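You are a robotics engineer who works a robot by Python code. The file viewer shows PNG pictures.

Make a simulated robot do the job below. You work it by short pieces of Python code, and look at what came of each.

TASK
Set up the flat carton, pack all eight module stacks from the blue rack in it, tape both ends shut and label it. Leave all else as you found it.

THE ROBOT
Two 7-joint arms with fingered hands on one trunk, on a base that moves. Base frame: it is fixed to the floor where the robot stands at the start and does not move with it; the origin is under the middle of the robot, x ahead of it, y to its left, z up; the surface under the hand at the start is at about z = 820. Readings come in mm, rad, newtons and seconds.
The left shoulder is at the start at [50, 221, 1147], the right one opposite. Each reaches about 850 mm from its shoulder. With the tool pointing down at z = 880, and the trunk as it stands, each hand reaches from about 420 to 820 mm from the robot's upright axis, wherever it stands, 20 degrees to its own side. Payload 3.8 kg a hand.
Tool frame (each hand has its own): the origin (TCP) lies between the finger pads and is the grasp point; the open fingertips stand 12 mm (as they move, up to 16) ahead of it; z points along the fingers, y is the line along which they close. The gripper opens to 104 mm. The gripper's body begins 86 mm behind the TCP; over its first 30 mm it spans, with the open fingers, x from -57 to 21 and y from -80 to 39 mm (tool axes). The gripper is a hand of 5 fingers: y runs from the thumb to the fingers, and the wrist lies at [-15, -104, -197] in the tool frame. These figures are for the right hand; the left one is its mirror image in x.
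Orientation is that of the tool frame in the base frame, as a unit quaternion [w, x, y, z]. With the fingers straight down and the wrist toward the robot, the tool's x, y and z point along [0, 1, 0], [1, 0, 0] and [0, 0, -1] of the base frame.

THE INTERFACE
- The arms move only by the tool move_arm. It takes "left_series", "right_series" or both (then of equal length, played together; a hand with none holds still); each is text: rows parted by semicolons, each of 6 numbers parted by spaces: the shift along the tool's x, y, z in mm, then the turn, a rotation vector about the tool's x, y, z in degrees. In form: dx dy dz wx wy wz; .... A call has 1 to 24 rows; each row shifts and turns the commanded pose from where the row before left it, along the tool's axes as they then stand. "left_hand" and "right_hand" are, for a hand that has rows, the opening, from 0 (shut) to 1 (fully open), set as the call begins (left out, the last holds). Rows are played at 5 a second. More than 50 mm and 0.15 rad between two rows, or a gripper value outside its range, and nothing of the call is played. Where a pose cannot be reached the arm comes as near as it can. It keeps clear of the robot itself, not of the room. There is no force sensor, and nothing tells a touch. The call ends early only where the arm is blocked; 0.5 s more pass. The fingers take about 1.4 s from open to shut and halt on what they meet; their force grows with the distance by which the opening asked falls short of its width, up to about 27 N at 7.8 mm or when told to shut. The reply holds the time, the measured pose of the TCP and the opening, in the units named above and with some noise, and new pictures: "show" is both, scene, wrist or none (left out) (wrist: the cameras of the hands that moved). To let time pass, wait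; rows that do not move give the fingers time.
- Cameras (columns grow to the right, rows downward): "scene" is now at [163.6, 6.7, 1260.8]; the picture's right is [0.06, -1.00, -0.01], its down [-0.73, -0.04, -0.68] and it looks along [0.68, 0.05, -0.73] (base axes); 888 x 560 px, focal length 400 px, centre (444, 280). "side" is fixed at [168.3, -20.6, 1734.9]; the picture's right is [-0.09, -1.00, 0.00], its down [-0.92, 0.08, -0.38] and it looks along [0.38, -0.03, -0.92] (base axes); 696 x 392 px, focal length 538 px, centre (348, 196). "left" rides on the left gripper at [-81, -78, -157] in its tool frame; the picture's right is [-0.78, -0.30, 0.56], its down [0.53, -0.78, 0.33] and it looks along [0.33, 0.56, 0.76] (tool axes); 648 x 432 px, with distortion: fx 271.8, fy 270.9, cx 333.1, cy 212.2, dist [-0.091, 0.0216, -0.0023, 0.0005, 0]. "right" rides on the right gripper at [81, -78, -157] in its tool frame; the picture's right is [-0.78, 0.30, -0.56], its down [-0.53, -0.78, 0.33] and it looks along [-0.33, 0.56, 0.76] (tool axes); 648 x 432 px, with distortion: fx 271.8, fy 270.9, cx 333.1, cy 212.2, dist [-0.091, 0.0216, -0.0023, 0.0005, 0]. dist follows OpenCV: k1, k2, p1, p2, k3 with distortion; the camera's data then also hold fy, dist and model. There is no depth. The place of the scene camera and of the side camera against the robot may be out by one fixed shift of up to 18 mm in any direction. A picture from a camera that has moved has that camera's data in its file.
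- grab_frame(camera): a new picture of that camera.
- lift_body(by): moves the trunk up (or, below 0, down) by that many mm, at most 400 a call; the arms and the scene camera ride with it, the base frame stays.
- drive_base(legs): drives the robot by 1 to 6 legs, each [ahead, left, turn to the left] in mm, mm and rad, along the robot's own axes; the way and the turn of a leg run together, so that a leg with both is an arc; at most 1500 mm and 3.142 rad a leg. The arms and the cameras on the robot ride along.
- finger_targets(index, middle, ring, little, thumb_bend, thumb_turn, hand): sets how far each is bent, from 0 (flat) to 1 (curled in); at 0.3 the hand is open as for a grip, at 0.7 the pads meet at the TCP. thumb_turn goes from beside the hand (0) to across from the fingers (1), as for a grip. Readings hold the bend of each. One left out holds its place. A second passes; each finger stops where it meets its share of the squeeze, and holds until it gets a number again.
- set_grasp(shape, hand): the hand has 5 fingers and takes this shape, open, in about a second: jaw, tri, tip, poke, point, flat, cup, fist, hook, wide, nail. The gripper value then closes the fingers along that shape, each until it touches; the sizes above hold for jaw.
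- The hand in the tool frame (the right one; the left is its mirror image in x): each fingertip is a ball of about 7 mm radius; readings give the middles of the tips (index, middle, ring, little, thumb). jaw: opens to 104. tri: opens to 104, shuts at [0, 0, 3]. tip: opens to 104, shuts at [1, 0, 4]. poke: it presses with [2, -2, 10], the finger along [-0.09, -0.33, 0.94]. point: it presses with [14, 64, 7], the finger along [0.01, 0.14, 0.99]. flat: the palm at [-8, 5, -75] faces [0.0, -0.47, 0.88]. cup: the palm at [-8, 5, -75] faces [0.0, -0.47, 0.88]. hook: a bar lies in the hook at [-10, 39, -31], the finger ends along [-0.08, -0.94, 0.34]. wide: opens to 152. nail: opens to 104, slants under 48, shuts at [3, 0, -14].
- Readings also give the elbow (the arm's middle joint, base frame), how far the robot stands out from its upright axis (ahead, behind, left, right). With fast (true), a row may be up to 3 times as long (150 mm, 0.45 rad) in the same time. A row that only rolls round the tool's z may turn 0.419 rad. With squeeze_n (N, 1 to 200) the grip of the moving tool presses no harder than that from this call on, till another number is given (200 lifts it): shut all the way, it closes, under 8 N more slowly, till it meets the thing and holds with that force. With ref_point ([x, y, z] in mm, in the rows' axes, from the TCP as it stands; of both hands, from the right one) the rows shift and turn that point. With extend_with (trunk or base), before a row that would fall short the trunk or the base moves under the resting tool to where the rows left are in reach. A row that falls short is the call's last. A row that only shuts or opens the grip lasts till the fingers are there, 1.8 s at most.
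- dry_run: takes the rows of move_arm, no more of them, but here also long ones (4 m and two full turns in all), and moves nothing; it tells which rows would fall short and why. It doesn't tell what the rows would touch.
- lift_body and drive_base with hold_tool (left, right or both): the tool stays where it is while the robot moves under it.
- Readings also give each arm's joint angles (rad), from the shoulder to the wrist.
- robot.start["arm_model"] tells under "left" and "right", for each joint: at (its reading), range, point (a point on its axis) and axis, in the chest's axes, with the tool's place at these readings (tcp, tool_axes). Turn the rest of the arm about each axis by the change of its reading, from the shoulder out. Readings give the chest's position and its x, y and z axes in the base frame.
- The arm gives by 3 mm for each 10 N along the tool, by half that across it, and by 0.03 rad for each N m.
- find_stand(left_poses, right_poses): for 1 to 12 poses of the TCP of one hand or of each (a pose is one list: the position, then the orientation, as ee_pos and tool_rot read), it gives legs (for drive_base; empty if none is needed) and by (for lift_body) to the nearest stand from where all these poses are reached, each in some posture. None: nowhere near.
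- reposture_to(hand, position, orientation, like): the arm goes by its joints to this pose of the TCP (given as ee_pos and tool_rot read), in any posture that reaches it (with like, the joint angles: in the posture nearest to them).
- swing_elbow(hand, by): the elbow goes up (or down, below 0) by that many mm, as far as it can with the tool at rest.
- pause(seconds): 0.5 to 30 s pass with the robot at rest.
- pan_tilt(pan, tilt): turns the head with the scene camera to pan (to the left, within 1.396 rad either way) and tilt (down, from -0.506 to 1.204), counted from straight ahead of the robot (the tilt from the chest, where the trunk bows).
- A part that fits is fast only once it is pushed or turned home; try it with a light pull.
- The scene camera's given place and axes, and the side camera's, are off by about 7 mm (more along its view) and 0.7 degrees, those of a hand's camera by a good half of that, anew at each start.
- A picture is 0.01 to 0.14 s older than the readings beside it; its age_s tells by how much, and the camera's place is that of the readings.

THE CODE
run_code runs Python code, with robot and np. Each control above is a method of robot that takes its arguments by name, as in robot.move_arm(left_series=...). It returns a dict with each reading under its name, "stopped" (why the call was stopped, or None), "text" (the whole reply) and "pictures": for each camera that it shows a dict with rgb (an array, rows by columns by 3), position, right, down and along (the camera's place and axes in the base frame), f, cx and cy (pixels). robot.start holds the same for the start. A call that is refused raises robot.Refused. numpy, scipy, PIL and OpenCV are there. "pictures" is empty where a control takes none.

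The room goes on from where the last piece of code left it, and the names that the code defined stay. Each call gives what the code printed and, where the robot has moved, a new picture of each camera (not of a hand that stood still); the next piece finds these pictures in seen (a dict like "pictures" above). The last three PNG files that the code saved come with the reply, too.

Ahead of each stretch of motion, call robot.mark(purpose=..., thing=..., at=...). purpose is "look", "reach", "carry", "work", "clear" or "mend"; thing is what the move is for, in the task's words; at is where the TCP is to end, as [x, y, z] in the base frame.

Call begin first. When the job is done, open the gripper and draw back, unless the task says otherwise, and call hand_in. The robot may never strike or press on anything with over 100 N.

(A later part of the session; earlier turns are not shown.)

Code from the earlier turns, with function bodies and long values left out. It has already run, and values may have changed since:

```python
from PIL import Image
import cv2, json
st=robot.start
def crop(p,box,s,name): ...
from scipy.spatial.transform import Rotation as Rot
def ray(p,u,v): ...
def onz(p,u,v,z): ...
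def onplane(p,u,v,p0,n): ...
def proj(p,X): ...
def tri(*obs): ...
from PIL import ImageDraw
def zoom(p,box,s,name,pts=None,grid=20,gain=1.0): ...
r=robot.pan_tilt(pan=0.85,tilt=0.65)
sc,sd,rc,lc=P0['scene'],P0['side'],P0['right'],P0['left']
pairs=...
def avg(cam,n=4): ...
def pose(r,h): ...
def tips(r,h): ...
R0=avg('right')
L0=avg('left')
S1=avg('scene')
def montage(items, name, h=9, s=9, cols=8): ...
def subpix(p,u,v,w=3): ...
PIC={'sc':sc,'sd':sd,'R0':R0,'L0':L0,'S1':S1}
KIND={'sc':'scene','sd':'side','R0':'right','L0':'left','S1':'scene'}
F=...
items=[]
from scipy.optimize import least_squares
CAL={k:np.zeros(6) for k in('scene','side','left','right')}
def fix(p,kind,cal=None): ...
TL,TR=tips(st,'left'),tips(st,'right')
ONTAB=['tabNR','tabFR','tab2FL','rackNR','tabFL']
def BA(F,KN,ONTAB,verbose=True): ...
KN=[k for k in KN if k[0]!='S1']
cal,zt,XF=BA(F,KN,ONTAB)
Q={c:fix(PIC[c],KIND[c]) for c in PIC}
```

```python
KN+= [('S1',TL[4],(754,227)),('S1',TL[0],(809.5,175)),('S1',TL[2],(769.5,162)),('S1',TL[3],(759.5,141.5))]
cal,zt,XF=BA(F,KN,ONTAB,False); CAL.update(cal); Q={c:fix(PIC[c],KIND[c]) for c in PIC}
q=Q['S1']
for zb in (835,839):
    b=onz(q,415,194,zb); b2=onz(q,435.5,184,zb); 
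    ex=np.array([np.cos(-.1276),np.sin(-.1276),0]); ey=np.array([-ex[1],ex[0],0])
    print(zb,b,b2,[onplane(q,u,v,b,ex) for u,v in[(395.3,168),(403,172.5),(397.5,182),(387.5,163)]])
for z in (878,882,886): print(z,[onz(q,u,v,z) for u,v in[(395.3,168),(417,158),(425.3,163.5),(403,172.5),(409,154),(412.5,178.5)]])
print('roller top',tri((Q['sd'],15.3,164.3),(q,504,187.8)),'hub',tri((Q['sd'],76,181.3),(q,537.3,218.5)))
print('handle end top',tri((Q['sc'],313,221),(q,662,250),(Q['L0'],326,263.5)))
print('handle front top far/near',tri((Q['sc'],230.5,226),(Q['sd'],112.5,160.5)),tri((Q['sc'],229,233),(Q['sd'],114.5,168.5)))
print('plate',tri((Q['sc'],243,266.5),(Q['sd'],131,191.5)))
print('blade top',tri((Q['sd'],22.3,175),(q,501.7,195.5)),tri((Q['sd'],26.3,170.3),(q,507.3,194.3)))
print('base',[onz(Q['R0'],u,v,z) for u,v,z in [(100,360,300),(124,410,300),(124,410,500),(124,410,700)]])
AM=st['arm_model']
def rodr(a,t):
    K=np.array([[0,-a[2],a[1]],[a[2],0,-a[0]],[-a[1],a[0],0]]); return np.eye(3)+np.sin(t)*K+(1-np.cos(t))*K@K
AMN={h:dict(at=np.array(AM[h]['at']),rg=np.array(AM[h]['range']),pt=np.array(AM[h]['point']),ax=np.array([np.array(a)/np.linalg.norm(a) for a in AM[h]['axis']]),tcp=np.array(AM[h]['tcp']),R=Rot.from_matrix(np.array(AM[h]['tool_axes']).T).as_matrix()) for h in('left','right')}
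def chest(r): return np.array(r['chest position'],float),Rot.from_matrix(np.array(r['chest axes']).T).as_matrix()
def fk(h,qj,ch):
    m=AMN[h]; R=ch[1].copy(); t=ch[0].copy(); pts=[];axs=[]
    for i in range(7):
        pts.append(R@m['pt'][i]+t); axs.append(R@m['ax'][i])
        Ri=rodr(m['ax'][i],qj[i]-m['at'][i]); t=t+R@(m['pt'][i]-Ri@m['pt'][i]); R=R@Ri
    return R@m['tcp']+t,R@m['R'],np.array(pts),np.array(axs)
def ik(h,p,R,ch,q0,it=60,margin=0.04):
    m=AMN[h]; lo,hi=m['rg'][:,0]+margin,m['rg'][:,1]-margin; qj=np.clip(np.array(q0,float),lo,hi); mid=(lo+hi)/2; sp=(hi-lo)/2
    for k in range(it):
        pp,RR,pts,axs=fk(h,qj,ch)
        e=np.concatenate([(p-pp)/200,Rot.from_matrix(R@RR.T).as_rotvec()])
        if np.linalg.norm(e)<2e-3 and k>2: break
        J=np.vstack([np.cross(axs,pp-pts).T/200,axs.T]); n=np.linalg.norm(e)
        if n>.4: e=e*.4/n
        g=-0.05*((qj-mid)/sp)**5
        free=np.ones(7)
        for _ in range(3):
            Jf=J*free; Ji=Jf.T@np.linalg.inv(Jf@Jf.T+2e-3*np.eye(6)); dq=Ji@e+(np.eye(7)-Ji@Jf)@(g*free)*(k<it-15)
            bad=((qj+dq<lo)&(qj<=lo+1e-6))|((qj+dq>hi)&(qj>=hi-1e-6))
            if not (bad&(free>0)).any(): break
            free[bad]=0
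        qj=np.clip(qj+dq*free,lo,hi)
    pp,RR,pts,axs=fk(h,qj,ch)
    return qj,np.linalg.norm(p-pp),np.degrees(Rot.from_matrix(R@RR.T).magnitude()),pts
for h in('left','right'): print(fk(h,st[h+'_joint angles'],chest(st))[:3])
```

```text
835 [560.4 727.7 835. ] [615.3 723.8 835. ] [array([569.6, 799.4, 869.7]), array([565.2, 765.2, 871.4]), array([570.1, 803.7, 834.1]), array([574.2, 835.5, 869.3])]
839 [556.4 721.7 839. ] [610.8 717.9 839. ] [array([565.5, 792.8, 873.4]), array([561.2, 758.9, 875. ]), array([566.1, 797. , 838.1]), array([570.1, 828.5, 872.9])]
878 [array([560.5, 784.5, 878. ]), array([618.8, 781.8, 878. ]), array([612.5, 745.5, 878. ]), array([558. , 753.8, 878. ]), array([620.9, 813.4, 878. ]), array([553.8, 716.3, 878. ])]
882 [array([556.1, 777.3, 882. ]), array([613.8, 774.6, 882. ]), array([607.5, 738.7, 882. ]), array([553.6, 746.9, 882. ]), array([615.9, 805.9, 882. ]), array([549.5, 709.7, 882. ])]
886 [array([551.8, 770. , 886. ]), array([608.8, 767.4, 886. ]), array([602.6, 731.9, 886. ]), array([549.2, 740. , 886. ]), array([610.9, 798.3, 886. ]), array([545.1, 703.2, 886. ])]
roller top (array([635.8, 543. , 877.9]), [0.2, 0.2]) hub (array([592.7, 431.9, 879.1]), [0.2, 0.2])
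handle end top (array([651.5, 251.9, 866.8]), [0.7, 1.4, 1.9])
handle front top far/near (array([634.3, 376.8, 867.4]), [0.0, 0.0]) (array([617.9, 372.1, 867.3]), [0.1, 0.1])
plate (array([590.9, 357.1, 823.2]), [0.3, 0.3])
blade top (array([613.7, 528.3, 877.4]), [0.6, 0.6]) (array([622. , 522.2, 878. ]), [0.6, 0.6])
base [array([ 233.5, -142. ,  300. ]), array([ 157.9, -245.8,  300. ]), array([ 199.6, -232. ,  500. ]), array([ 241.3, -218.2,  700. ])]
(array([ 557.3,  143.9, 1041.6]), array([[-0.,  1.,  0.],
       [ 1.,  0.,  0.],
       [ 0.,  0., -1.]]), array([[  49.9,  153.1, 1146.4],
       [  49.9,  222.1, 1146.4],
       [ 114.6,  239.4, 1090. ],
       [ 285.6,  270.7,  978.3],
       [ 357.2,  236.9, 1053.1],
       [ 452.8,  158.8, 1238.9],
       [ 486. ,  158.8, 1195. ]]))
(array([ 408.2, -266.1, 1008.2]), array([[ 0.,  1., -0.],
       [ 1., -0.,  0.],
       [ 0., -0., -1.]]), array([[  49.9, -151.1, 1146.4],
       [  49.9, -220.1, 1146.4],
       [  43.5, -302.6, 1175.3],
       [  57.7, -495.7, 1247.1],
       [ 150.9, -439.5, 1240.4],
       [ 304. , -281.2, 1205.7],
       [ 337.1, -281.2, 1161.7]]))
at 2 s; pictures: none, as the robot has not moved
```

```python
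Z=np.array([0,0,1.]); ZT=818.5
def unit(v): v=np.array(v,float); return v/np.linalg.norm(v)
def Ryz(y,z):
    z=unit(z); y=np.array(y,float); y=unit(y-z*np.dot(y,z)); return np.stack([np.cross(y,z),y,z],1)
def rv(axis,deg): return Rot.from_rotvec(unit(axis)*np.radians(deg)).as_matrix()
def dirz(deg): a=np.radians(deg); return np.array([np.cos(a),np.sin(a),0]),np.array([-np.sin(a),np.cos(a),0])
def ang(Ra,Rb): return np.degrees(Rot.from_matrix(Ra.T@Rb).magnitude())
LAST=robot.pause.__self__.start if False else dict(r)
CMD={h:pose(LAST,h) for h in('left','right')}
def slerp(Ra,Rb,s): return Ra@Rot.from_rotvec(Rot.from_matrix(Ra.T@Rb).as_rotvec()*s).as_matrix()
def seg(a,b,n=None,mm=40,deg=7.5,ease=False):
    if n is None: n=max(1,int(np.ceil(max(np.linalg.norm(b[0]-a[0])/mm,ang(a[1],b[1])/deg)*(1.25 if ease else 1))))
    out=[]
    for i in range(1,n+1):
        s=i/n
        if ease: s=0.55*s+0.45*(3*s*s-2*s**3)
        out.append((a[0]+(b[0]-a[0])*s,slerp(a[1],b[1],s)))
    return out
def dense(ws,m=30,smooth=7):
    D=[ws[0]]
    for a,b in zip(ws[:-1],ws[1:]): D+=seg(a,b,mm=3,deg=0.6)
    if smooth and len(D)>2:
        Pp=np.array([d[0] for d in D]); qq=Rot.from_matrix([d[1] for d in D]).as_quat()
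        for i in range(1,len(qq)):
            if qq[i]@qq[i-1]<0: qq[i]*=-1
        E=[]
        for i in range(len(D)):
            w=min(smooth,i,len(D)-1-i); E.append((Pp[i-w:i+w+1].mean(0),Rot.from_quat(qq[i-w:i+w+1].mean(0)).as_matrix()))
        D=E
    return D
def cost(D,mm,deg): return np.concatenate([[0],np.cumsum([max(np.linalg.norm(b[0]-a[0])/mm,ang(a[1],b[1])/deg,1e-9) for a,b in zip(D[:-1],D[1:])])])
def path(ws,n=None,mm=45,deg=8,smooth=7,ease=0.3):
    D=dense(ws,smooth=smooth); c=cost(D,mm,deg)
    if n is None: n=max(1,int(np.ceil(c[-1]*(1+ease/2))))
    out=[]
    for i in range(1,n+1):
        s=i/n; s=(1-ease)*s+ease*(3*s*s-2*s**3); x=s*c[-1]; j=min(max(np.searchsorted(c,x),1),len(D)-1); f=(x-c[j-1])/(c[j]-c[j-1])
        out.append((D[j-1][0]+(D[j][0]-D[j-1][0])*f,slerp(D[j-1][1],D[j][1],f)))
    return out
def both(wl,wr,**k):
    n=max(len(path(wl,**k)),len(path(wr,**k))); return path(wl,n=n,**k),path(wr,n=n,**k)
def rows(a,ps):
    o=[]
    for b in ps:
        d=a[1].T@(b[0]-a[0]); w=np.degrees(Rot.from_matrix(a[1].T@b[1]).as_rotvec()); o.append(' '.join('%.3f'%x for x in list(d)+list(w))); a=b
    return '; '.join(o)
def brief(r):
    for h in('left','right'):
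        p,R=pose(r,h); print(h,p,'err',p-CMD[h][0],'%.1fdeg'%ang(R,CMD[h][1]),'w',r[h+'_width'],'q',np.round(r[h+'_joint angles'],2).tolist(),'elb',np.round(r[h+'_elbow']).tolist())
    print('t',r['time_s'],'stopped',r['stopped'],'chest',r['chest position'],'base',r['robot x, y, heading'])
def go(L=None,R=None,lh=None,rh=None,quiet=False,**kw):
    global LAST
    n=len(L or R); i=0
    nch=int(np.ceil(n/24)); sz=int(np.ceil(n/nch))
    while i<n:
        a=dict(kw)
        if L: a['left_series']=rows(CMD['left'],L[i:i+sz])
        if R: a['right_series']=rows(CMD['right'],R[i:i+sz])
        if i==0:
            if lh is not None: a['left_hand']=float(lh)
            if rh is not None: a['right_hand']=float(rh)
        r=robot.move_arm(**a); LAST=r
        if L: CMD['left']=L[i:i+sz][-1]
        if R: CMD['right']=R[i:i+sz][-1]
        i+=sz
        extra=[l for l in r['text'].split('\n') if not any(l.startswith(k+':') for k in r)]
        if extra: print('NOTE',extra)
        if r['stopped']: print(r['text']); break
    if not quiet: brief(r)
    return r
def dry(L=None,R=None):
    a={}
    def thin(ps): 
        k=int(np.ceil(len(ps)/24)); return ps[::-1][::k][::-1]
    if L: a['left_series']=rows(CMD['left'],thin(L))
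    if R: a['right_series']=rows(CMD['right'],thin(R))
    print(robot.dry_run(**a)['text'])
def track(h,ps,ch=None,q0=None,show=4):
    ch=ch or chest(LAST); qj=LAST[h+'_joint angles'] if q0 is None else q0; worst=0; mm=9
    for i,(p,R) in enumerate(ps):
        qj,ep,er,pts=ik(h,p,R,ch,qj,it=40); worst=max(worst,ep/3,er); rg=AMN[h]['rg']; mm=min(mm,np.min(np.minimum(qj-rg[:,0],rg[:,1]-qj)))
        if show and (i%show==0 or i==len(ps)-1): print(h,i,p,np.round(qj,2).tolist(),'e %.0f %.0f'%(ep,er),'elb',pts[3].round(),'wr',pts[5].round())
    return qj,worst,mm
def snap(*cams,n=2): 
    o=[fix(avg(c,n),c) for c in cams]; return o if len(o)>1 else o[0]
cx,cy=dirz(8.8)
A0=np.array([484.7,25,ZT]); C0=A0-cy*440
def Rt(inw,t):
    t=np.radians(t); return Ryz(-inw*np.cos(t)-Z*np.sin(t),inw*np.sin(t)-Z*np.cos(t))
def at(pt,R,loc): return (np.array(pt,float)-R@np.array(loc,float),R)
pl=at(A0+cy*20+Z*35,Rt(-cy,50),[11,38,8]); pr=at(C0-cy*20+Z*35,Rt(cy,35),[-11,20,7])
Lp,Rp=both([CMD['left'],pl],[CMD['right'],pr])
ql,_,_=track('left',Lp); qr,_,_=track('right',Rp)
dry(Lp,Rp)
D0_=A0-cy*260
ps=[at(D0_+(-cy*np.cos(np.radians(t))+Z*np.sin(np.radians(t)))*187,Rt(cy,35+t/4),[-11,20,7]) for t in range(10,125,10)]
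qr2,_,_=track('right',ps,q0=qr)
for h,inw,base,q0 in(('left',-cy,A0,ql),('right',cy,D0_,qr2)):
    a=(base+Z*90-inw*10,Rt(inw,90)); ps=[a]+[(a[0]+Z*min(t*2,80)+cx*t/4,rv(cy,-t)@a[1]) for t in range(10,91,10)]
    track(h,ps,q0=q0,show=3)
```

```text
left 0 [ 555.9  137.2 1034.8] [1.06, 0.34, -0.46, 1.85, 0.45, -1.96, 0.63] e 0 0 elb [288. 307. 998.] wr [ 457.  152. 1235.]
left 4 [540.6 109.7 997.6] [1.15, 0.46, -0.69, 1.8, 0.69, -1.96, 1.27] e 0 0 elb [ 291.  334. 1022.] wr [ 467.  128. 1208.]
left 8 [522.5  77.3 953.9] [1.12, 0.46, -0.77, 1.77, 0.87, -1.96, 1.86] e 0 0 elb [ 287.  334. 1014.] wr [ 476.  114. 1170.]
left 12 [505.4  46.5 912.3] [1.01, 0.44, -0.76, 1.77, 0.97, -1.9, 2.36] e 0 0 elb [272. 329. 986.] wr [ 475.  110. 1125.]
left 15 [495.3  28.4 887.8] [0.92, 0.44, -0.75, 1.79, 1.01, -1.83, 2.65] e 0 0 elb [257. 328. 967.] wr [ 468.  109. 1095.]
right 0 [ 416.1 -273.3 1002.5] [0.28, 1.91, -0.02, 2.41, 1.37, -1.02, 1.05] e 0 0 elb [  66. -496. 1245.] wr [ 315. -286. 1202.]
right 4 [ 453.6 -309.4  969.1] [-0.09, 1.98, 0.19, 2.18, 1.43, -1.02, 1.26] e 0 0 elb [ 106. -486. 1257.] wr [ 375. -313. 1179.]
right 8 [ 497.6 -351.7  929.9] [-0.44, 2.11, 0.34, 1.85, 1.65, -1.0, 1.41] e 0 0 elb [ 160. -466. 1263.] wr [ 448. -357. 1148.]
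right 12 [ 539.4 -391.9  892.7] [-0.77, 2.22, 0.48, 1.45, 1.94, -1.06, 1.46] e 0 0 elb [ 214. -444. 1241.] wr [ 516. -410. 1115.]
right 15 [ 564.1 -415.7  870.7] [-0.98, 2.3, 0.57, 1.14, 2.12, -1.14, 1.45] e 0 0 elb [ 248. -427. 1213.] wr [ 553. -445. 1092.]
every row is in reach
left fingertips at the last pose, as now bent (base frame): [[495.0, 65.0, 841.0], [478.0, 62.0, 840.0], [461.0, 63.0, 841.0], [444.0, 73.0, 856.0], [500.0, -10.0, 931.0]]
right fingertips at the last pose, as now bent (base frame): [[577.0, -460.0, 835.0], [560.0, -463.0, 834.0], [544.0, -468.0, 837.0], [530.0, -479.0, 854.0], [556.0, -367.0, 903.0]]
right 0 [ 561.7 -400.8  868.7] [-0.99, 2.3, 0.59, 1.16, 2.15, -1.14, 1.46] e 0 0 elb [ 247. -428. 1211.] wr [ 553. -440. 1089.]
right 4 [ 552.5 -340.8  981.2] [-0.8, 2.26, 0.68, 1.25, 2.25, -1.37, 1.51] e 0 0 elb [ 225. -435. 1245.] wr [ 549. -417. 1192.]
right 8 [ 534.6 -225.5 1026.1] [-0.76, 2.27, 0.8, 1.44, 2.37, -1.35, 1.72] e 0 0 elb [ 223. -430. 1257.] wr [ 537. -337. 1220.]
right 11 [ 520.7 -135.8 1001.5] [-0.86, 2.31, 0.88, 1.57, 2.44, -1.17, 1.83] e 0 0 elb [ 240. -420. 1246.] wr [ 526. -271. 1180.]
left 0 [483.2  34.9 908.5] [0.47, 0.58, -0.39, 1.9, 1.39, -1.31, 2.3] e 0 0 elb [158. 372. 918.] wr [ 438.  228. 1013.]
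left 3 [490.6  36.  968.5] [0.42, 0.63, -0.35, 2.11, 1.17, -1.09, 2.1] e 0 0 elb [143. 387. 922.] wr [ 396.  221. 1051.]
left 6 [498.   37.2 988.5] [0.3, 0.64, -0.34, 2.17, 0.99, -0.75, 1.76] e 0 0 elb [114. 390. 914.] wr [ 371.  217. 1028.]
left 9 [505.4  38.3 988.5] [0.29, 0.75, -0.48, 2.08, 1.11, -0.21, 1.22] e 0 0 elb [109. 411. 930.] wr [372. 217. 973.]
right 0 [ 526.  -241.8  908.5] [-1.11, 2.15, 0.75, 1.32, 2.82, -1.21, 1.22] e 13 6 elb [ 226. -453. 1181.] wr [ 521. -428. 1038.]
right 3 [ 533.4 -240.7  968.5] [-1.11, 1.97, 0.91, 1.46, 2.82, -1.01, 0.87] e 5 3 elb [ 184. -480. 1171.] wr [ 492. -441. 1063.]
right 6 [ 540.8 -239.5  988.5] [-1.11, 1.81, 0.99, 1.65, 2.82, -0.75, 0.48] e 14 9 elb [ 143. -498. 1160.] wr [ 454. -436. 1071.]
right 9 [ 548.2 -238.4  988.5] [-1.11, 1.72, 1.03, 1.78, 2.82, -0.57, 0.1] e 32 23 elb [ 120. -505. 1153.] wr [ 430. -425. 1078.]
at 2 s; pictures: scene, side
```

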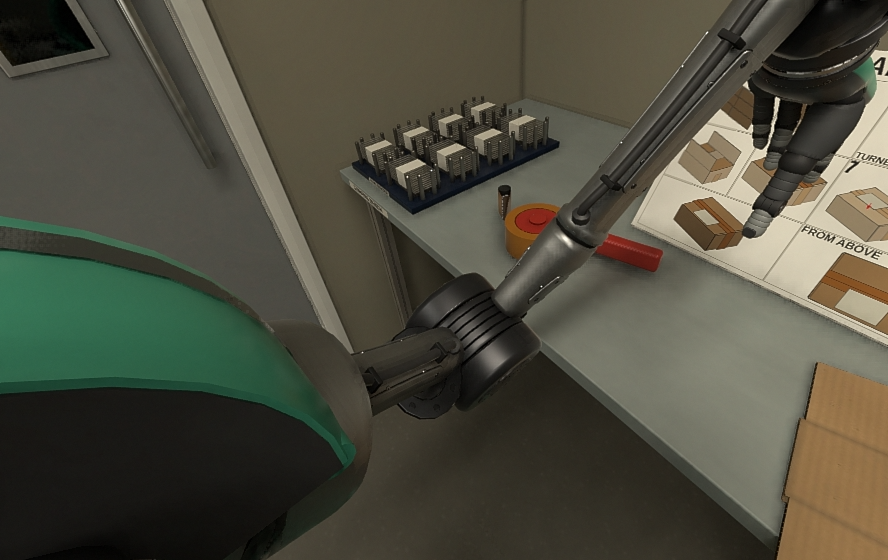

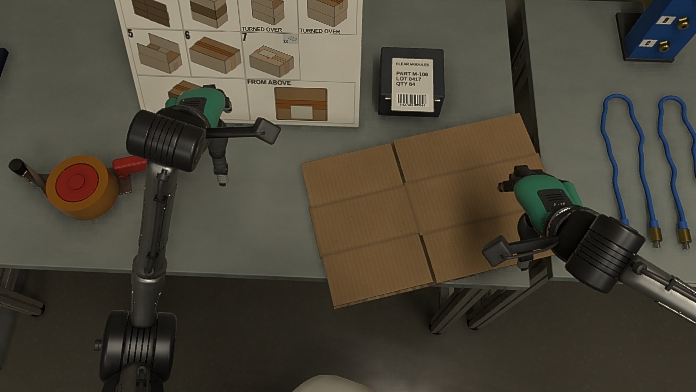

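```python
def margin(h,qj):
    rg=AMN[h]['rg']; return float(np.min(np.minimum(qj-rg[:,0],rg[:,1]-qj)))
def ikopt(h,p,R,ch,q0,it=45,gain=0.25):
    m=AMN[h]; lo,hi=m['rg'][:,0],m['rg'][:,1]; qj=np.clip(np.array(q0,float),lo+.02,hi-.02)
    for k in range(it):
        pp,RR,pts,axs=fk(h,qj,ch)
        e=np.concatenate([(p-pp)/200,Rot.from_matrix(R@RR.T).as_rotvec()]); n=np.linalg.norm(e)
        if n>.5: e=e*.5/n
        J=np.vstack([np.cross(axs,pp-pts).T/200,axs.T]); Ji=J.T@np.linalg.inv(J@J.T+1e-3*np.eye(6))
        g=np.exp(-(qj-lo)/.25)-np.exp(-(hi-qj)/.25); g=g/max(np.linalg.norm(g),.15)*gain*max(0,1-k/(it-6))
        qj=np.clip(qj+Ji@e+(np.eye(7)-Ji@J)@g,lo+.01,hi-.01)
    pp,RR,pts,axs=fk(h,qj,ch)
    err=max(np.linalg.norm(p-pp)/3,np.degrees(Rot.from_matrix(R@RR.T).magnitude()))
    return qj,(margin(h,qj) if err<1 else -err/57),pts
SEEDS=[[.6,.7,-.5,1.7,.8,-1.2,1.5],[.6,.7,-.5,1.7,0,-1.2,0],[.6,.7,-.5,1.7,0,-1,-1.5],[.3,1.4,-.2,1.8,1.4,-1,1],[.6,.7,-.5,1.7,-1.5,1,1.5],[.6,.7,-.5,1.7,1.5,1,-1.5]]
def best(h,p,R,ch,seeds=SEEDS):
    return max((ikopt(h,p,R,ch,s) for s in seeds),key=lambda x:x[1])
def chestat(dx=0,dy=0,yaw=0,lift=0,bow=8.1):
    Rz=rv(Z,yaw); return (np.array([dx,dy,0])+Rz@np.array([13.5,1,1151.8+lift]),Rz@rv([0,1,0],bow))
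pL=[at(A0+cy*7+Z*8,Rt(-cy,50),[11,38,8]),(A0+Z*90+cy*10,Rt(-cy,90)),(A0+Z*100+cy*-45,Rt(-cy,120)),(A0+Z*140+cy*10+cx*25,rv(cy,-90)@Rt(-cy,90))]
pR=[at(C0-cy*7+Z*8,Rt(cy,35),[-11,20,7]),at(D0_+Z*180,Rt(cy,55),[-11,20,7]),(D0_+Z*90-cy*10,Rt(cy,90)),(D0_+Z*140-cy*10+cx*25,rv(cy,-90)@Rt(cy,90))]
for cfg in [dict(),dict(lift=100),dict(lift=180),dict(lift=100,dy=-130,yaw=5,dx=10)]:
    ch=chestat(**cfg); print(cfg)
    for h,pp in(('left',pL),('right',pR)):
        for p,R in pp:
            qj,m,pts=best(h,p,R,ch,SEEDS[:1]); print('  ',h,np.round(qj,2).tolist(),'m %.2f'%m,pts[3].round())
```

```text
{}
   left [1.06, 0.54, -1.01, 1.76, 1.14, -1.62, 2.73] m 0.27 [272. 351. 999.]
   left [0.64, 0.81, -0.66, 1.91, 1.58, -1.07, 2.32] m 0.60 [175. 421. 969.]
   left [0.43, 0.51, -0.54, 1.69, 1.92, -0.91, 1.8] m 0.82 [151. 352. 902.]
   left [0.35, 0.83, -0.63, 2.02, 1.15, -0.06, 1.21] m 0.49 [120. 427. 947.]
   right [1.39, 1.02, -1.31, 1.18, 1.39, -1.49, 1.57] m 0.52 [ 224. -453. 1097.]
   right [1.73, 1.0, -1.39, 1.48, 1.86, -1.66, 1.94] m 0.35 [ 236. -449. 1155.]
   right [1.08, 0.96, -0.96, 1.16, 2.15, -1.56, 1.48] m 0.44 [ 214. -445. 1049.]
   right [0.45, 0.58, 0.04, 1.34, 2.07, -1.24, 0.14] m 0.77 [ 156. -382.  924.]
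{'lift': 100}
   left [0.81, 0.45, -0.93, 1.62, 0.91, -1.51, 2.58] m 0.42 [ 237.  328. 1044.]
   left [0.49, 0.7, -0.67, 1.72, 1.53, -1.0, 2.09] m 0.79 [ 156.  396. 1033.]
   left [0.39, 0.39, -0.56, 1.39, 1.99, -0.98, 1.47] m 0.79 [145. 319. 985.]
   left [0.57, 0.87, -1.09, 1.76, 1.01, 0.32, 1.39] m 0.76 [ 152.  429. 1064.]
   right [1.11, 0.88, -1.1, 1.01, 1.23, -1.36, 1.5] m 0.64 [ 231. -428. 1141.]
   right [1.5, 1.01, -1.36, 1.5, 1.75, -1.49, 1.88] m 0.52 [ 230. -452. 1214.]
   right [0.98, 0.8, -0.96, 0.9, 2.07, -1.53, 1.27] m 0.48 [ 228. -413. 1111.]
   right [0.49, 0.5, -0.01, 1.02, 2.08, -1.32, -0.14] m 0.68 [ 169. -359. 1015.]
{'lift': 180}
   left [0.7, 0.37, -0.9, 1.44, 0.79, -1.38, 2.45] m 0.55 [ 217.  305. 1097.]
   left [0.45, 0.6, -0.7, 1.49, 1.55, -0.93, 1.86] m 1.00 [ 152.  370. 1093.]
   left [0.44, 0.26, -0.56, 1.02, 2.05, -1.08, 1.19] m 0.66 [ 162.  282. 1060.]
   left [0.67, 0.76, -1.32, 1.47, 0.94, 0.54, 1.48] m 1.04 [ 175.  402. 1129.]
   right [0.98, 0.67, -0.89, 0.72, 1.04, -1.26, 1.35] m 0.68 [ 246. -384. 1177.]
   right [1.28, 0.96, -1.28, 1.44, 1.65, -1.39, 1.83] m 0.62 [ 229. -444. 1255.]
   right [0.99, 0.5, -0.77, 0.37, 1.8, -1.6, 0.98] m 0.33 [ 267. -342. 1167.]
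   right [0.7, 0.41, -0.05, 0.49, 2.04, -1.47, -0.47] m 0.45 [ 221. -335. 1114.]
{'lift': 100, 'dy': -130, 'yaw': 5, 'dx': 10}
   left [0.95, 0.75, -1.1, 1.66, 1.18, -1.36, 2.41] m 0.59 [ 205.  290. 1096.]
   left [0.51, 0.84, -0.62, 1.59, 1.79, -1.13, 1.8] m 0.87 [ 123.  310. 1062.]
   left [0.41, 0.49, -0.44, 1.29, 2.07, -1.25, 1.4] m 0.76 [127. 231. 999.]
   left [0.11, 0.58, -0.23, 1.65, 2.25, -0.62, -0.15] m 0.61 [ 51. 251. 998.]
   right [1.07, 0.98, -1.18, 1.41, 1.22, -1.37, 1.91] m 0.64 [ 257. -557. 1143.]
   right [1.47, 0.95, -1.35, 1.7, 1.69, -1.42, 2.23] m 0.59 [ 290. -547. 1207.]
   right [0.73, 0.83, -0.77, 1.34, 1.94, -1.29, 1.57] m 0.71 [ 234. -535. 1082.]
   right [0.25, 0.43, -0.05, 1.42, 2.03, -1.01, -0.05] m 0.83 [ 151. -460.  985.]
at 2 s; pictures: none, as the robot has not moved
```

```python
t=robot.dry_run(left_series=rows(CMD['left'],[pl,pL[0],pL[1],pL[2],pL[1],pL[3]]),right_series=rows(CMD['right'],[pr,pR[0],pR[1],pR[2],pR[2],pR[3]]))
print({k:v for k,v in t.items() if k!='pictures'})
help(robot.reposture_to); help(robot.move_arm); print([m for m in dir(robot) if not m.startswith('_')])
```

```text
{'stopped': None, 'text': 'every row is in reach\nleft fingertips at the last pose, as now bent (base frame): [[565.0, 45.0, 964.0], [566.0, 44.0, 947.0], [566.0, 49.0, 930.0], [561.0, 67.0, 915.0], [449.0, 28.0, 958.0]]\nright fingertips at the last pose, as now bent (base frame): [[607.0, -227.0, 965.0], [608.0, -225.0, 948.0], [609.0, -229.0, 931.0], [610.0, -248.0, 916.0], [492.0, -246.0, 959.0]]', 'every row is in reach': '', 'left fingertips at the last pose, as now bent (base frame)': [[565.0, 45.0, 964.0], [566.0, 44.0, 947.0], [566.0, 49.0, 930.0], [561.0, 67.0, 915.0], [449.0, 28.0, 958.0]], 'right fingertips at the last pose, as now bent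 (base frame)': [[607.0, -227.0, 965.0], [608.0, -225.0, 948.0], [609.0, -229.0, 931.0], [610.0, -248.0, 916.0], [492.0, -246.0, 959.0]]}
Help on function call in module __main__:

call(**given)

Help on function call in module __main__:

call(**given)

['Refused', 'start']
at 2 s; pictures: scene, side
```

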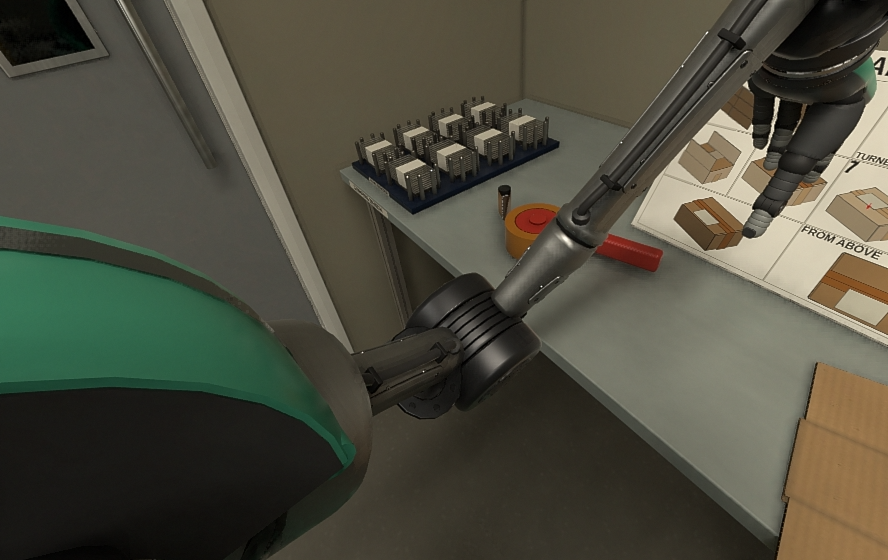

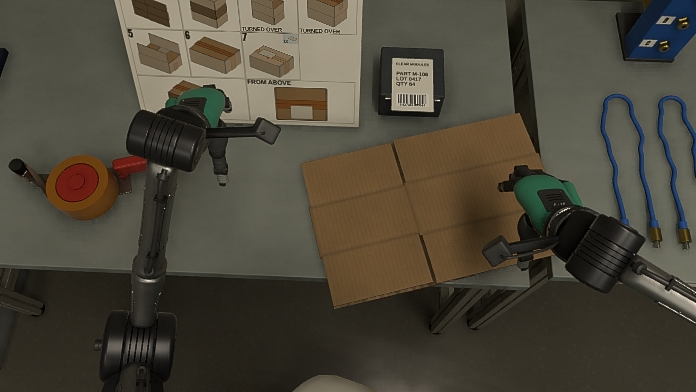

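```python
robot.mark(purpose="reach",thing="flat carton",at=[float(x) for x in pr[0]])
r=robot.pan_tilt(pan=-0.25,tilt=0.68)
go(Lp,Rp,lh=0.6,rh=0.25)
print(LAST['left_fingertips'],LAST['right_fingertips']); print(tips(LAST,'left'),tips(LAST,'right'))
```

```text
left [493.9  29.1 887.8] err [-1.4  0.7  0. ] 0.2deg w 63.8 q [0.92, 0.45, -0.75, 1.79, 1.02, -1.82, 2.65] elb [256.0, 332.0, 969.0]
right [ 564.1 -415.7  871.3] err [ 0.  -0.   0.6] 0.3deg w 26.1 q [-0.96, 2.32, 0.52, 1.15, 2.15, -1.12, 1.44] elb [248.0, -424.0, 1219.0]
t 6.9 stopped None chest [10.9, 0.9, 1151.8] base [-2.9, -0.1, 0.003]
[[-6.2, 38.2, 4.2], [10.7, 38.0, 4.3], [26.8, 38.4, -0.3], [42.6, 41.0, -13.3], [0.1, -39.6, 2.8]] [[5.7, 19.7, 4.3], [-11.4, 19.7, 3.5], [-27.0, 21.7, 0.3], [-43.4, 23.2, -12.3], [-0.9, -20.3, 3.4]]
[[496.7  51.2 855.8]
 [480.   48.4 856. ]
 [463.5  49.7 858.7]
 [446.2  58.7 865.1]
 [498.1   1.8 916.3]] [[ 571.8 -428.3  856.5]
 [ 555.  -431.5  857.2]
 [ 540.2 -437.4  858.7]
 [ 525.3 -448.3  868.2]
 [ 560.3 -397.5  880.1]]
at 7 s; pictures: scene, right, left, side
```

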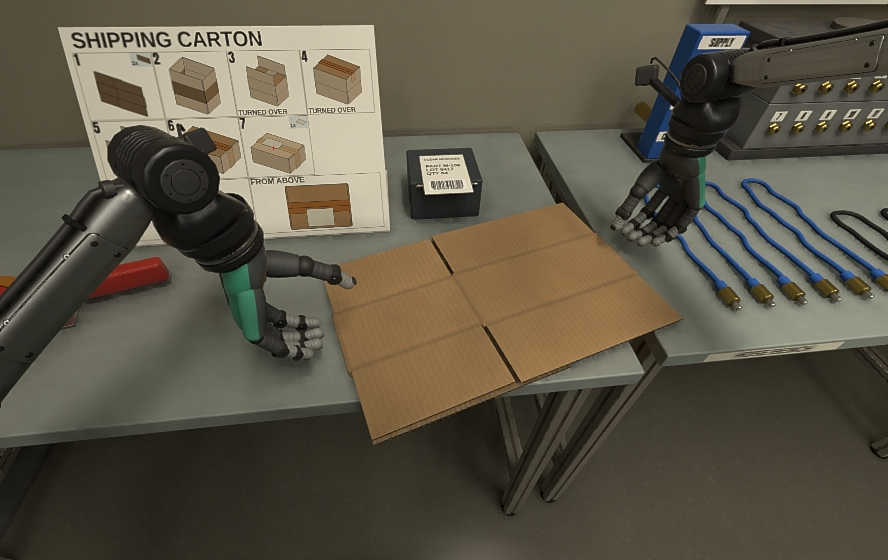

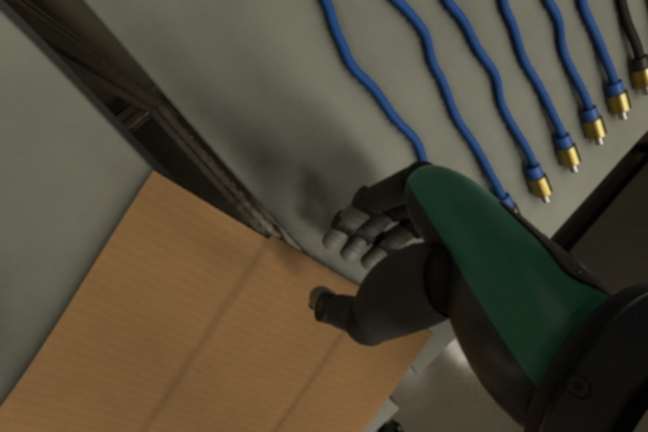

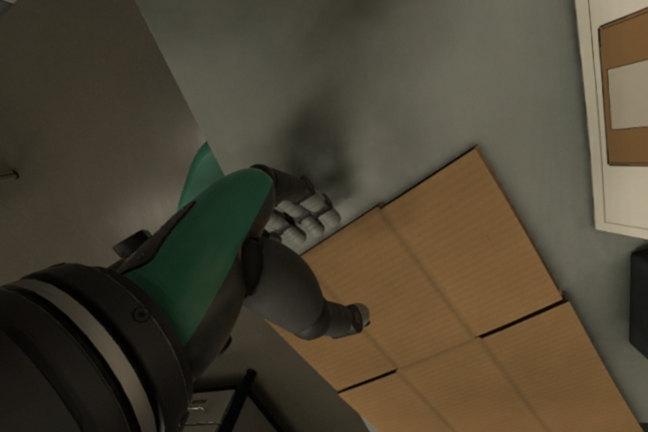

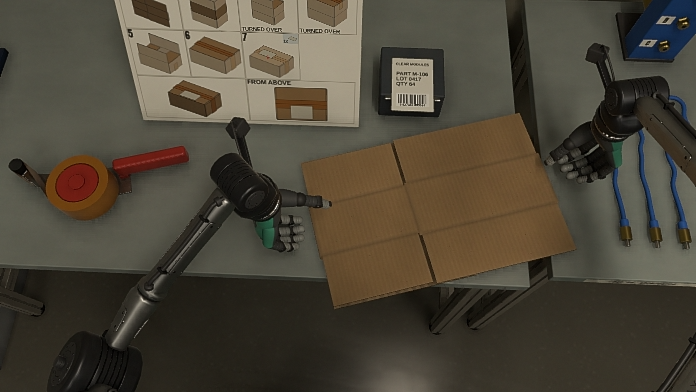

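```python
for nm,c in(('S2','scene'),('D2','side'),('R2','right'),('L2','left')): PIC[nm]=avg(c,3); KIND[nm]=c
Q={c:fix(PIC[c],KIND[c]) for c in PIC}
T=np.vstack([tips(LAST,'left'),tips(LAST,'right')]); T2=T.copy()
FP=np.array(list(XF.values()))
zoom(PIC['S2'],(180,170,400,380),5.5,'a.png',pts=proj(Q['S2'],np.vstack([T,FP])),gain=1.6,grid=10)
zoom(PIC['S2'],(540,110,740,330),5.5,'b.png',pts=proj(Q['S2'],np.vstack([T,FP])),gain=1.6,grid=10)
zoom(PIC['R2'],(130,130,450,380),4,'c.png',pts=proj(Q['R2'],np.vstack([T,FP,[601.5,-402.9,832]])),gain=1.5)
```

```text
at 7 s; pictures: a.png, b.png, c.png
```

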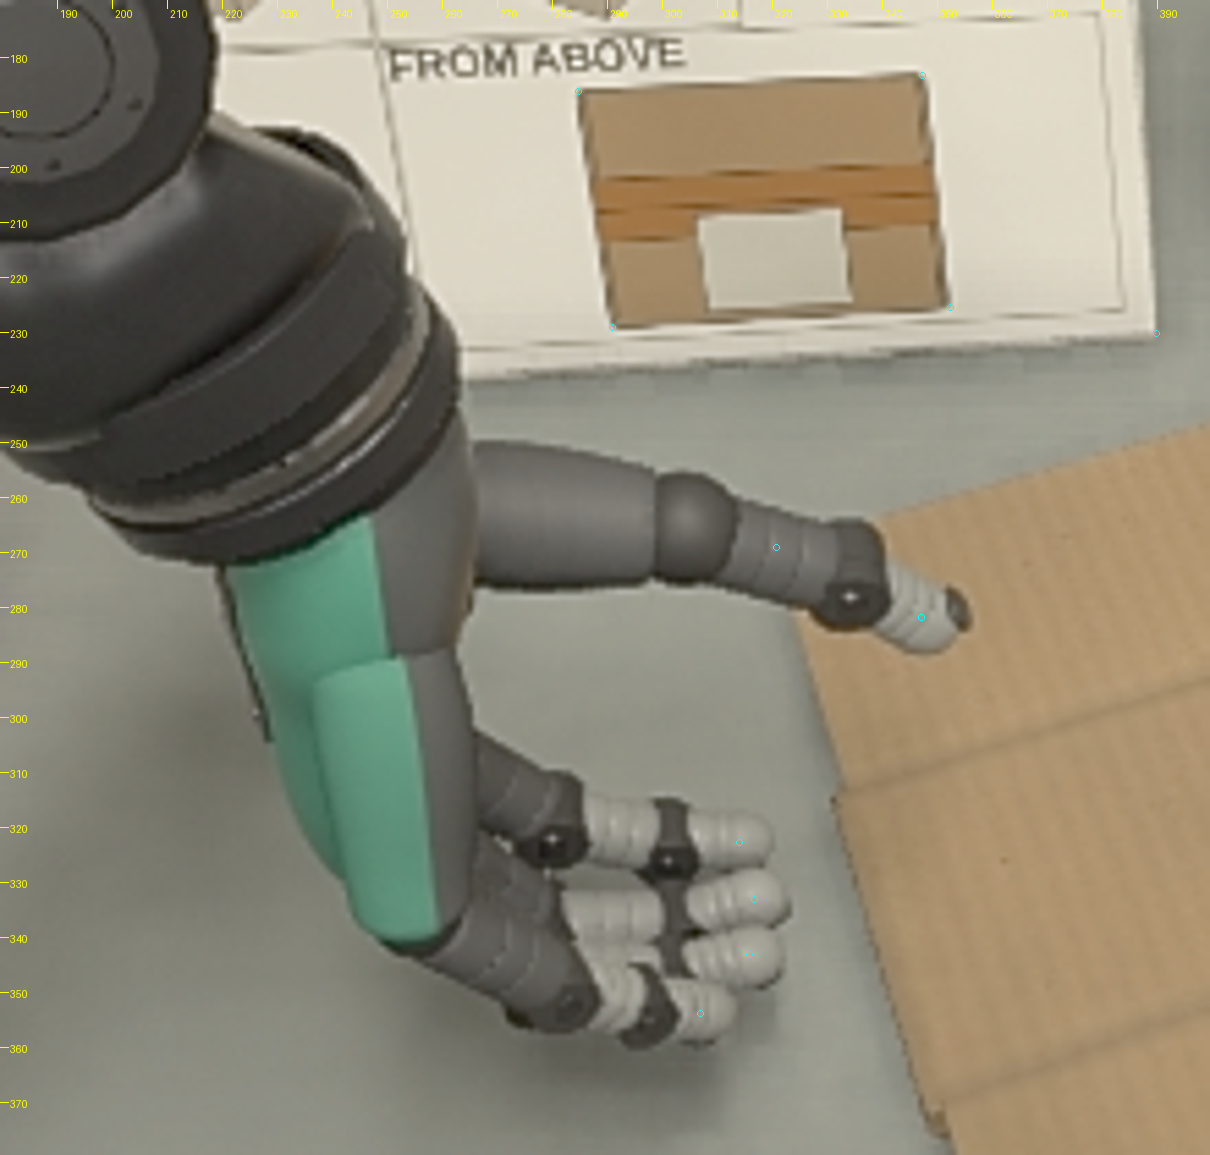

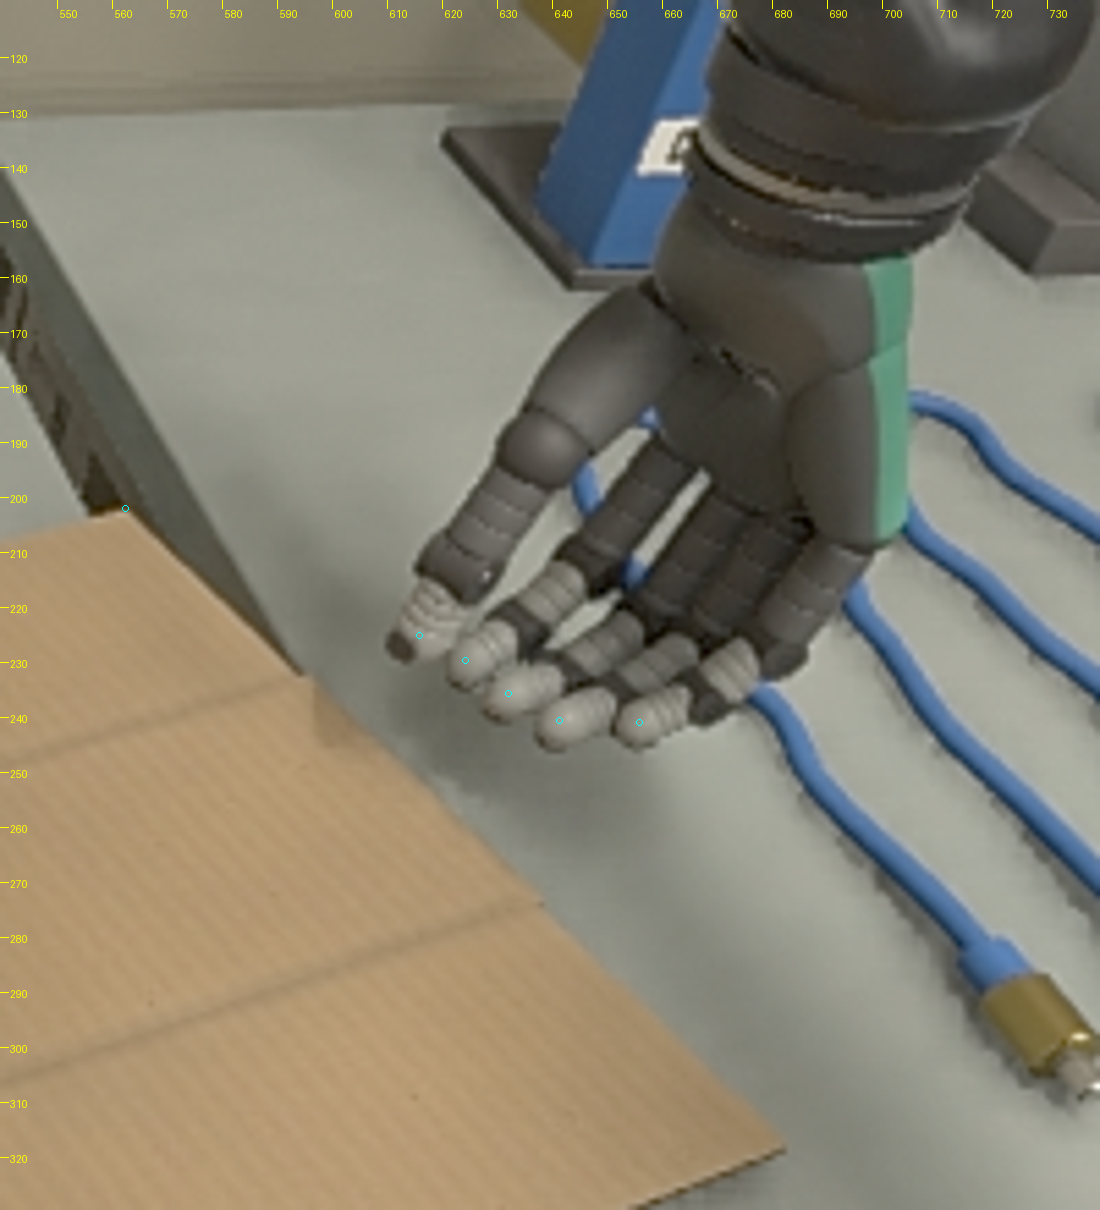

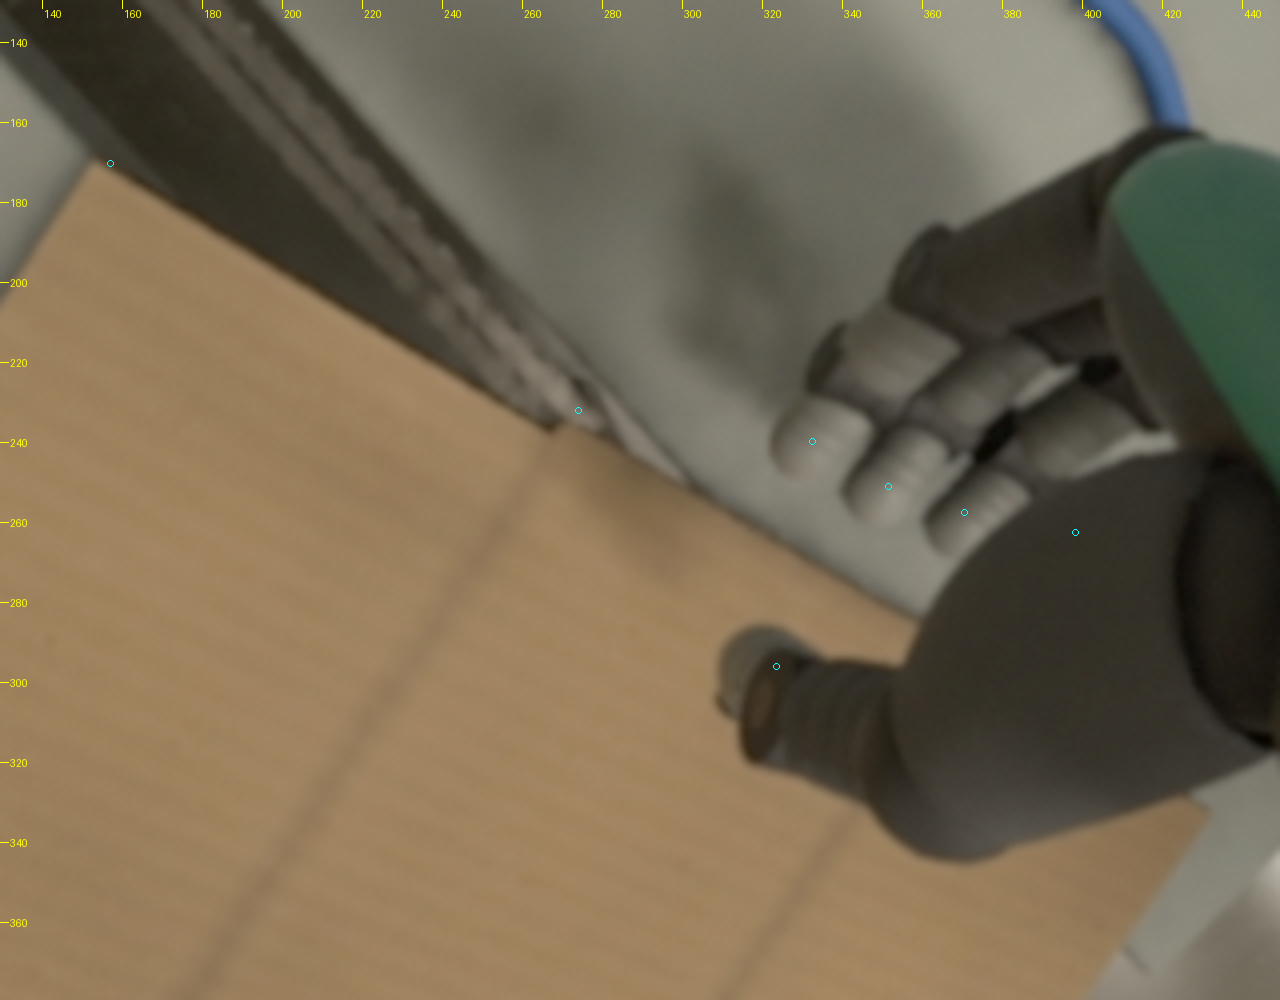

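```python
F['cFR'].update(S2=(562.5,202.3),R2=(152.3,168.3)); F['cFL'].update(L2=subpix(PIC['L2'],477,144))
F['crFR']={'sc':(754.5,271),'sd':(538,152.5),'S2':(595.5,232),'R2':(269.5,235)}
F['cNR']={'sc':(859,394),'S2':(682,318.3),'R2':(432,332),'D2':subpix(PIC['D2'],575.5,249.5)}
F['crNR']={'sc':(805,329),'S2':(638,274),'D2':(556,198.5)}
F['crFL']={'sc':(451,301),'sd':(308.5,206.5),'R0':(73,79),'L0':(514.5,267.5),'S2':(331,315),'L2':(380,204.5)}
F['signBR'].update(S2=(389.5,230.3),L2=subpix(PIC['L2'],595,230))
F['cslot'].update(L2=(568,298),S2=(432.5,238))
F['tabNR'].update(S2=subpix(PIC['S2'],644,373))
T=T2
KN+=[('S2',T[0],(315,322)),('S2',T[1],(317.5,333)),('S2',T[2],(316.5,343.5)),('S2',T[3],(308,354)),('S2',T[4],(347.5,282)),('S2',T[5],(625,230)),('S2',T[6],(632,235.5)),('S2',T[7],(641.5,241)),('S2',T[8],(655.5,241)),
('R2',T[5],(331,241)),('R2',T[6],(349.5,252)),('R2',T[7],(369,259.5))]
cal,zt,XF=BA(F,KN,ONTAB); CAL.update(cal); Q={c:fix(PIC[c],KIND[c]) for c in PIC}
for k in('cFR','crFR','crNR','cNR','crFL','cFL','cslot','signBR'): print(k,XF[k])
montage([(k+c,PIC[c])+F[k][c] for k in F for c in F[k] if c in('S2','R2','L2','D2')],'a.png')
zoom(PIC['D2'],(230,170,340,270),10,'b.png',pts=proj(Q['D2'],T),gain=1.6,grid=10)
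zoom(PIC['D2'],(530,100,640,210),10,'c.png',pts=proj(Q['D2'],T),gain=1.6,grid=10)
```

```text
{'scene': [5.76, 1.43, 6.92, 0.43, -0.46, 0.52], 'side': [1.62, 0.43, -5.08, -0.07, -0.27, -0.23], 'left': [-2.35, 0.94, -8.05, 0.24, -0.25, -0.29], 'right': [1.08, -2.24, 10.63, 0.1, -0.16, 0.29], 'shift': [4.13, 10.87, -2.13]} 816.4252735353056
[('cFL', 'L2', [-0.1, 2.1]), ('crNR', 'D2', [1.7, 3.5]), ('crFL', 'L0', [0.1, 1.9]), ('tip', 'sc', [-1.0, 2.8]), ('tip', 'R0', [0.1, 1.4]), ('tip', 'L0', [-0.4, -5.6]), ('tip', 'L0', [-0.1, -5.3]), ('tip', 'L0', [-0.5, -4.0]), ('tip', 'S1', [2.1, -0.5]), ('tip', 'S1', [2.2, -0.5]), ('tip', 'S1', [2.1, -0.5]), ('tip', 'S2', [-1.2, -0.8]), ('tip', 'S2', [1.3, 0.3])]
cFR [ 691.3 -383.5  832.5]
crFR [ 602.  -400.4  832.8]
crNR [ 500.8 -416.5  831.2]
cNR [ 411.1 -426.9  831.5]
crFL [531.6  33.8 823.7]
cFL [622.4  45.  823.8]
cslot [ 652.3 -133.6  829.1]
signBR [689.9 -70.2 824.4]
at 7 s; pictures: a.png, b.png, c.png
```

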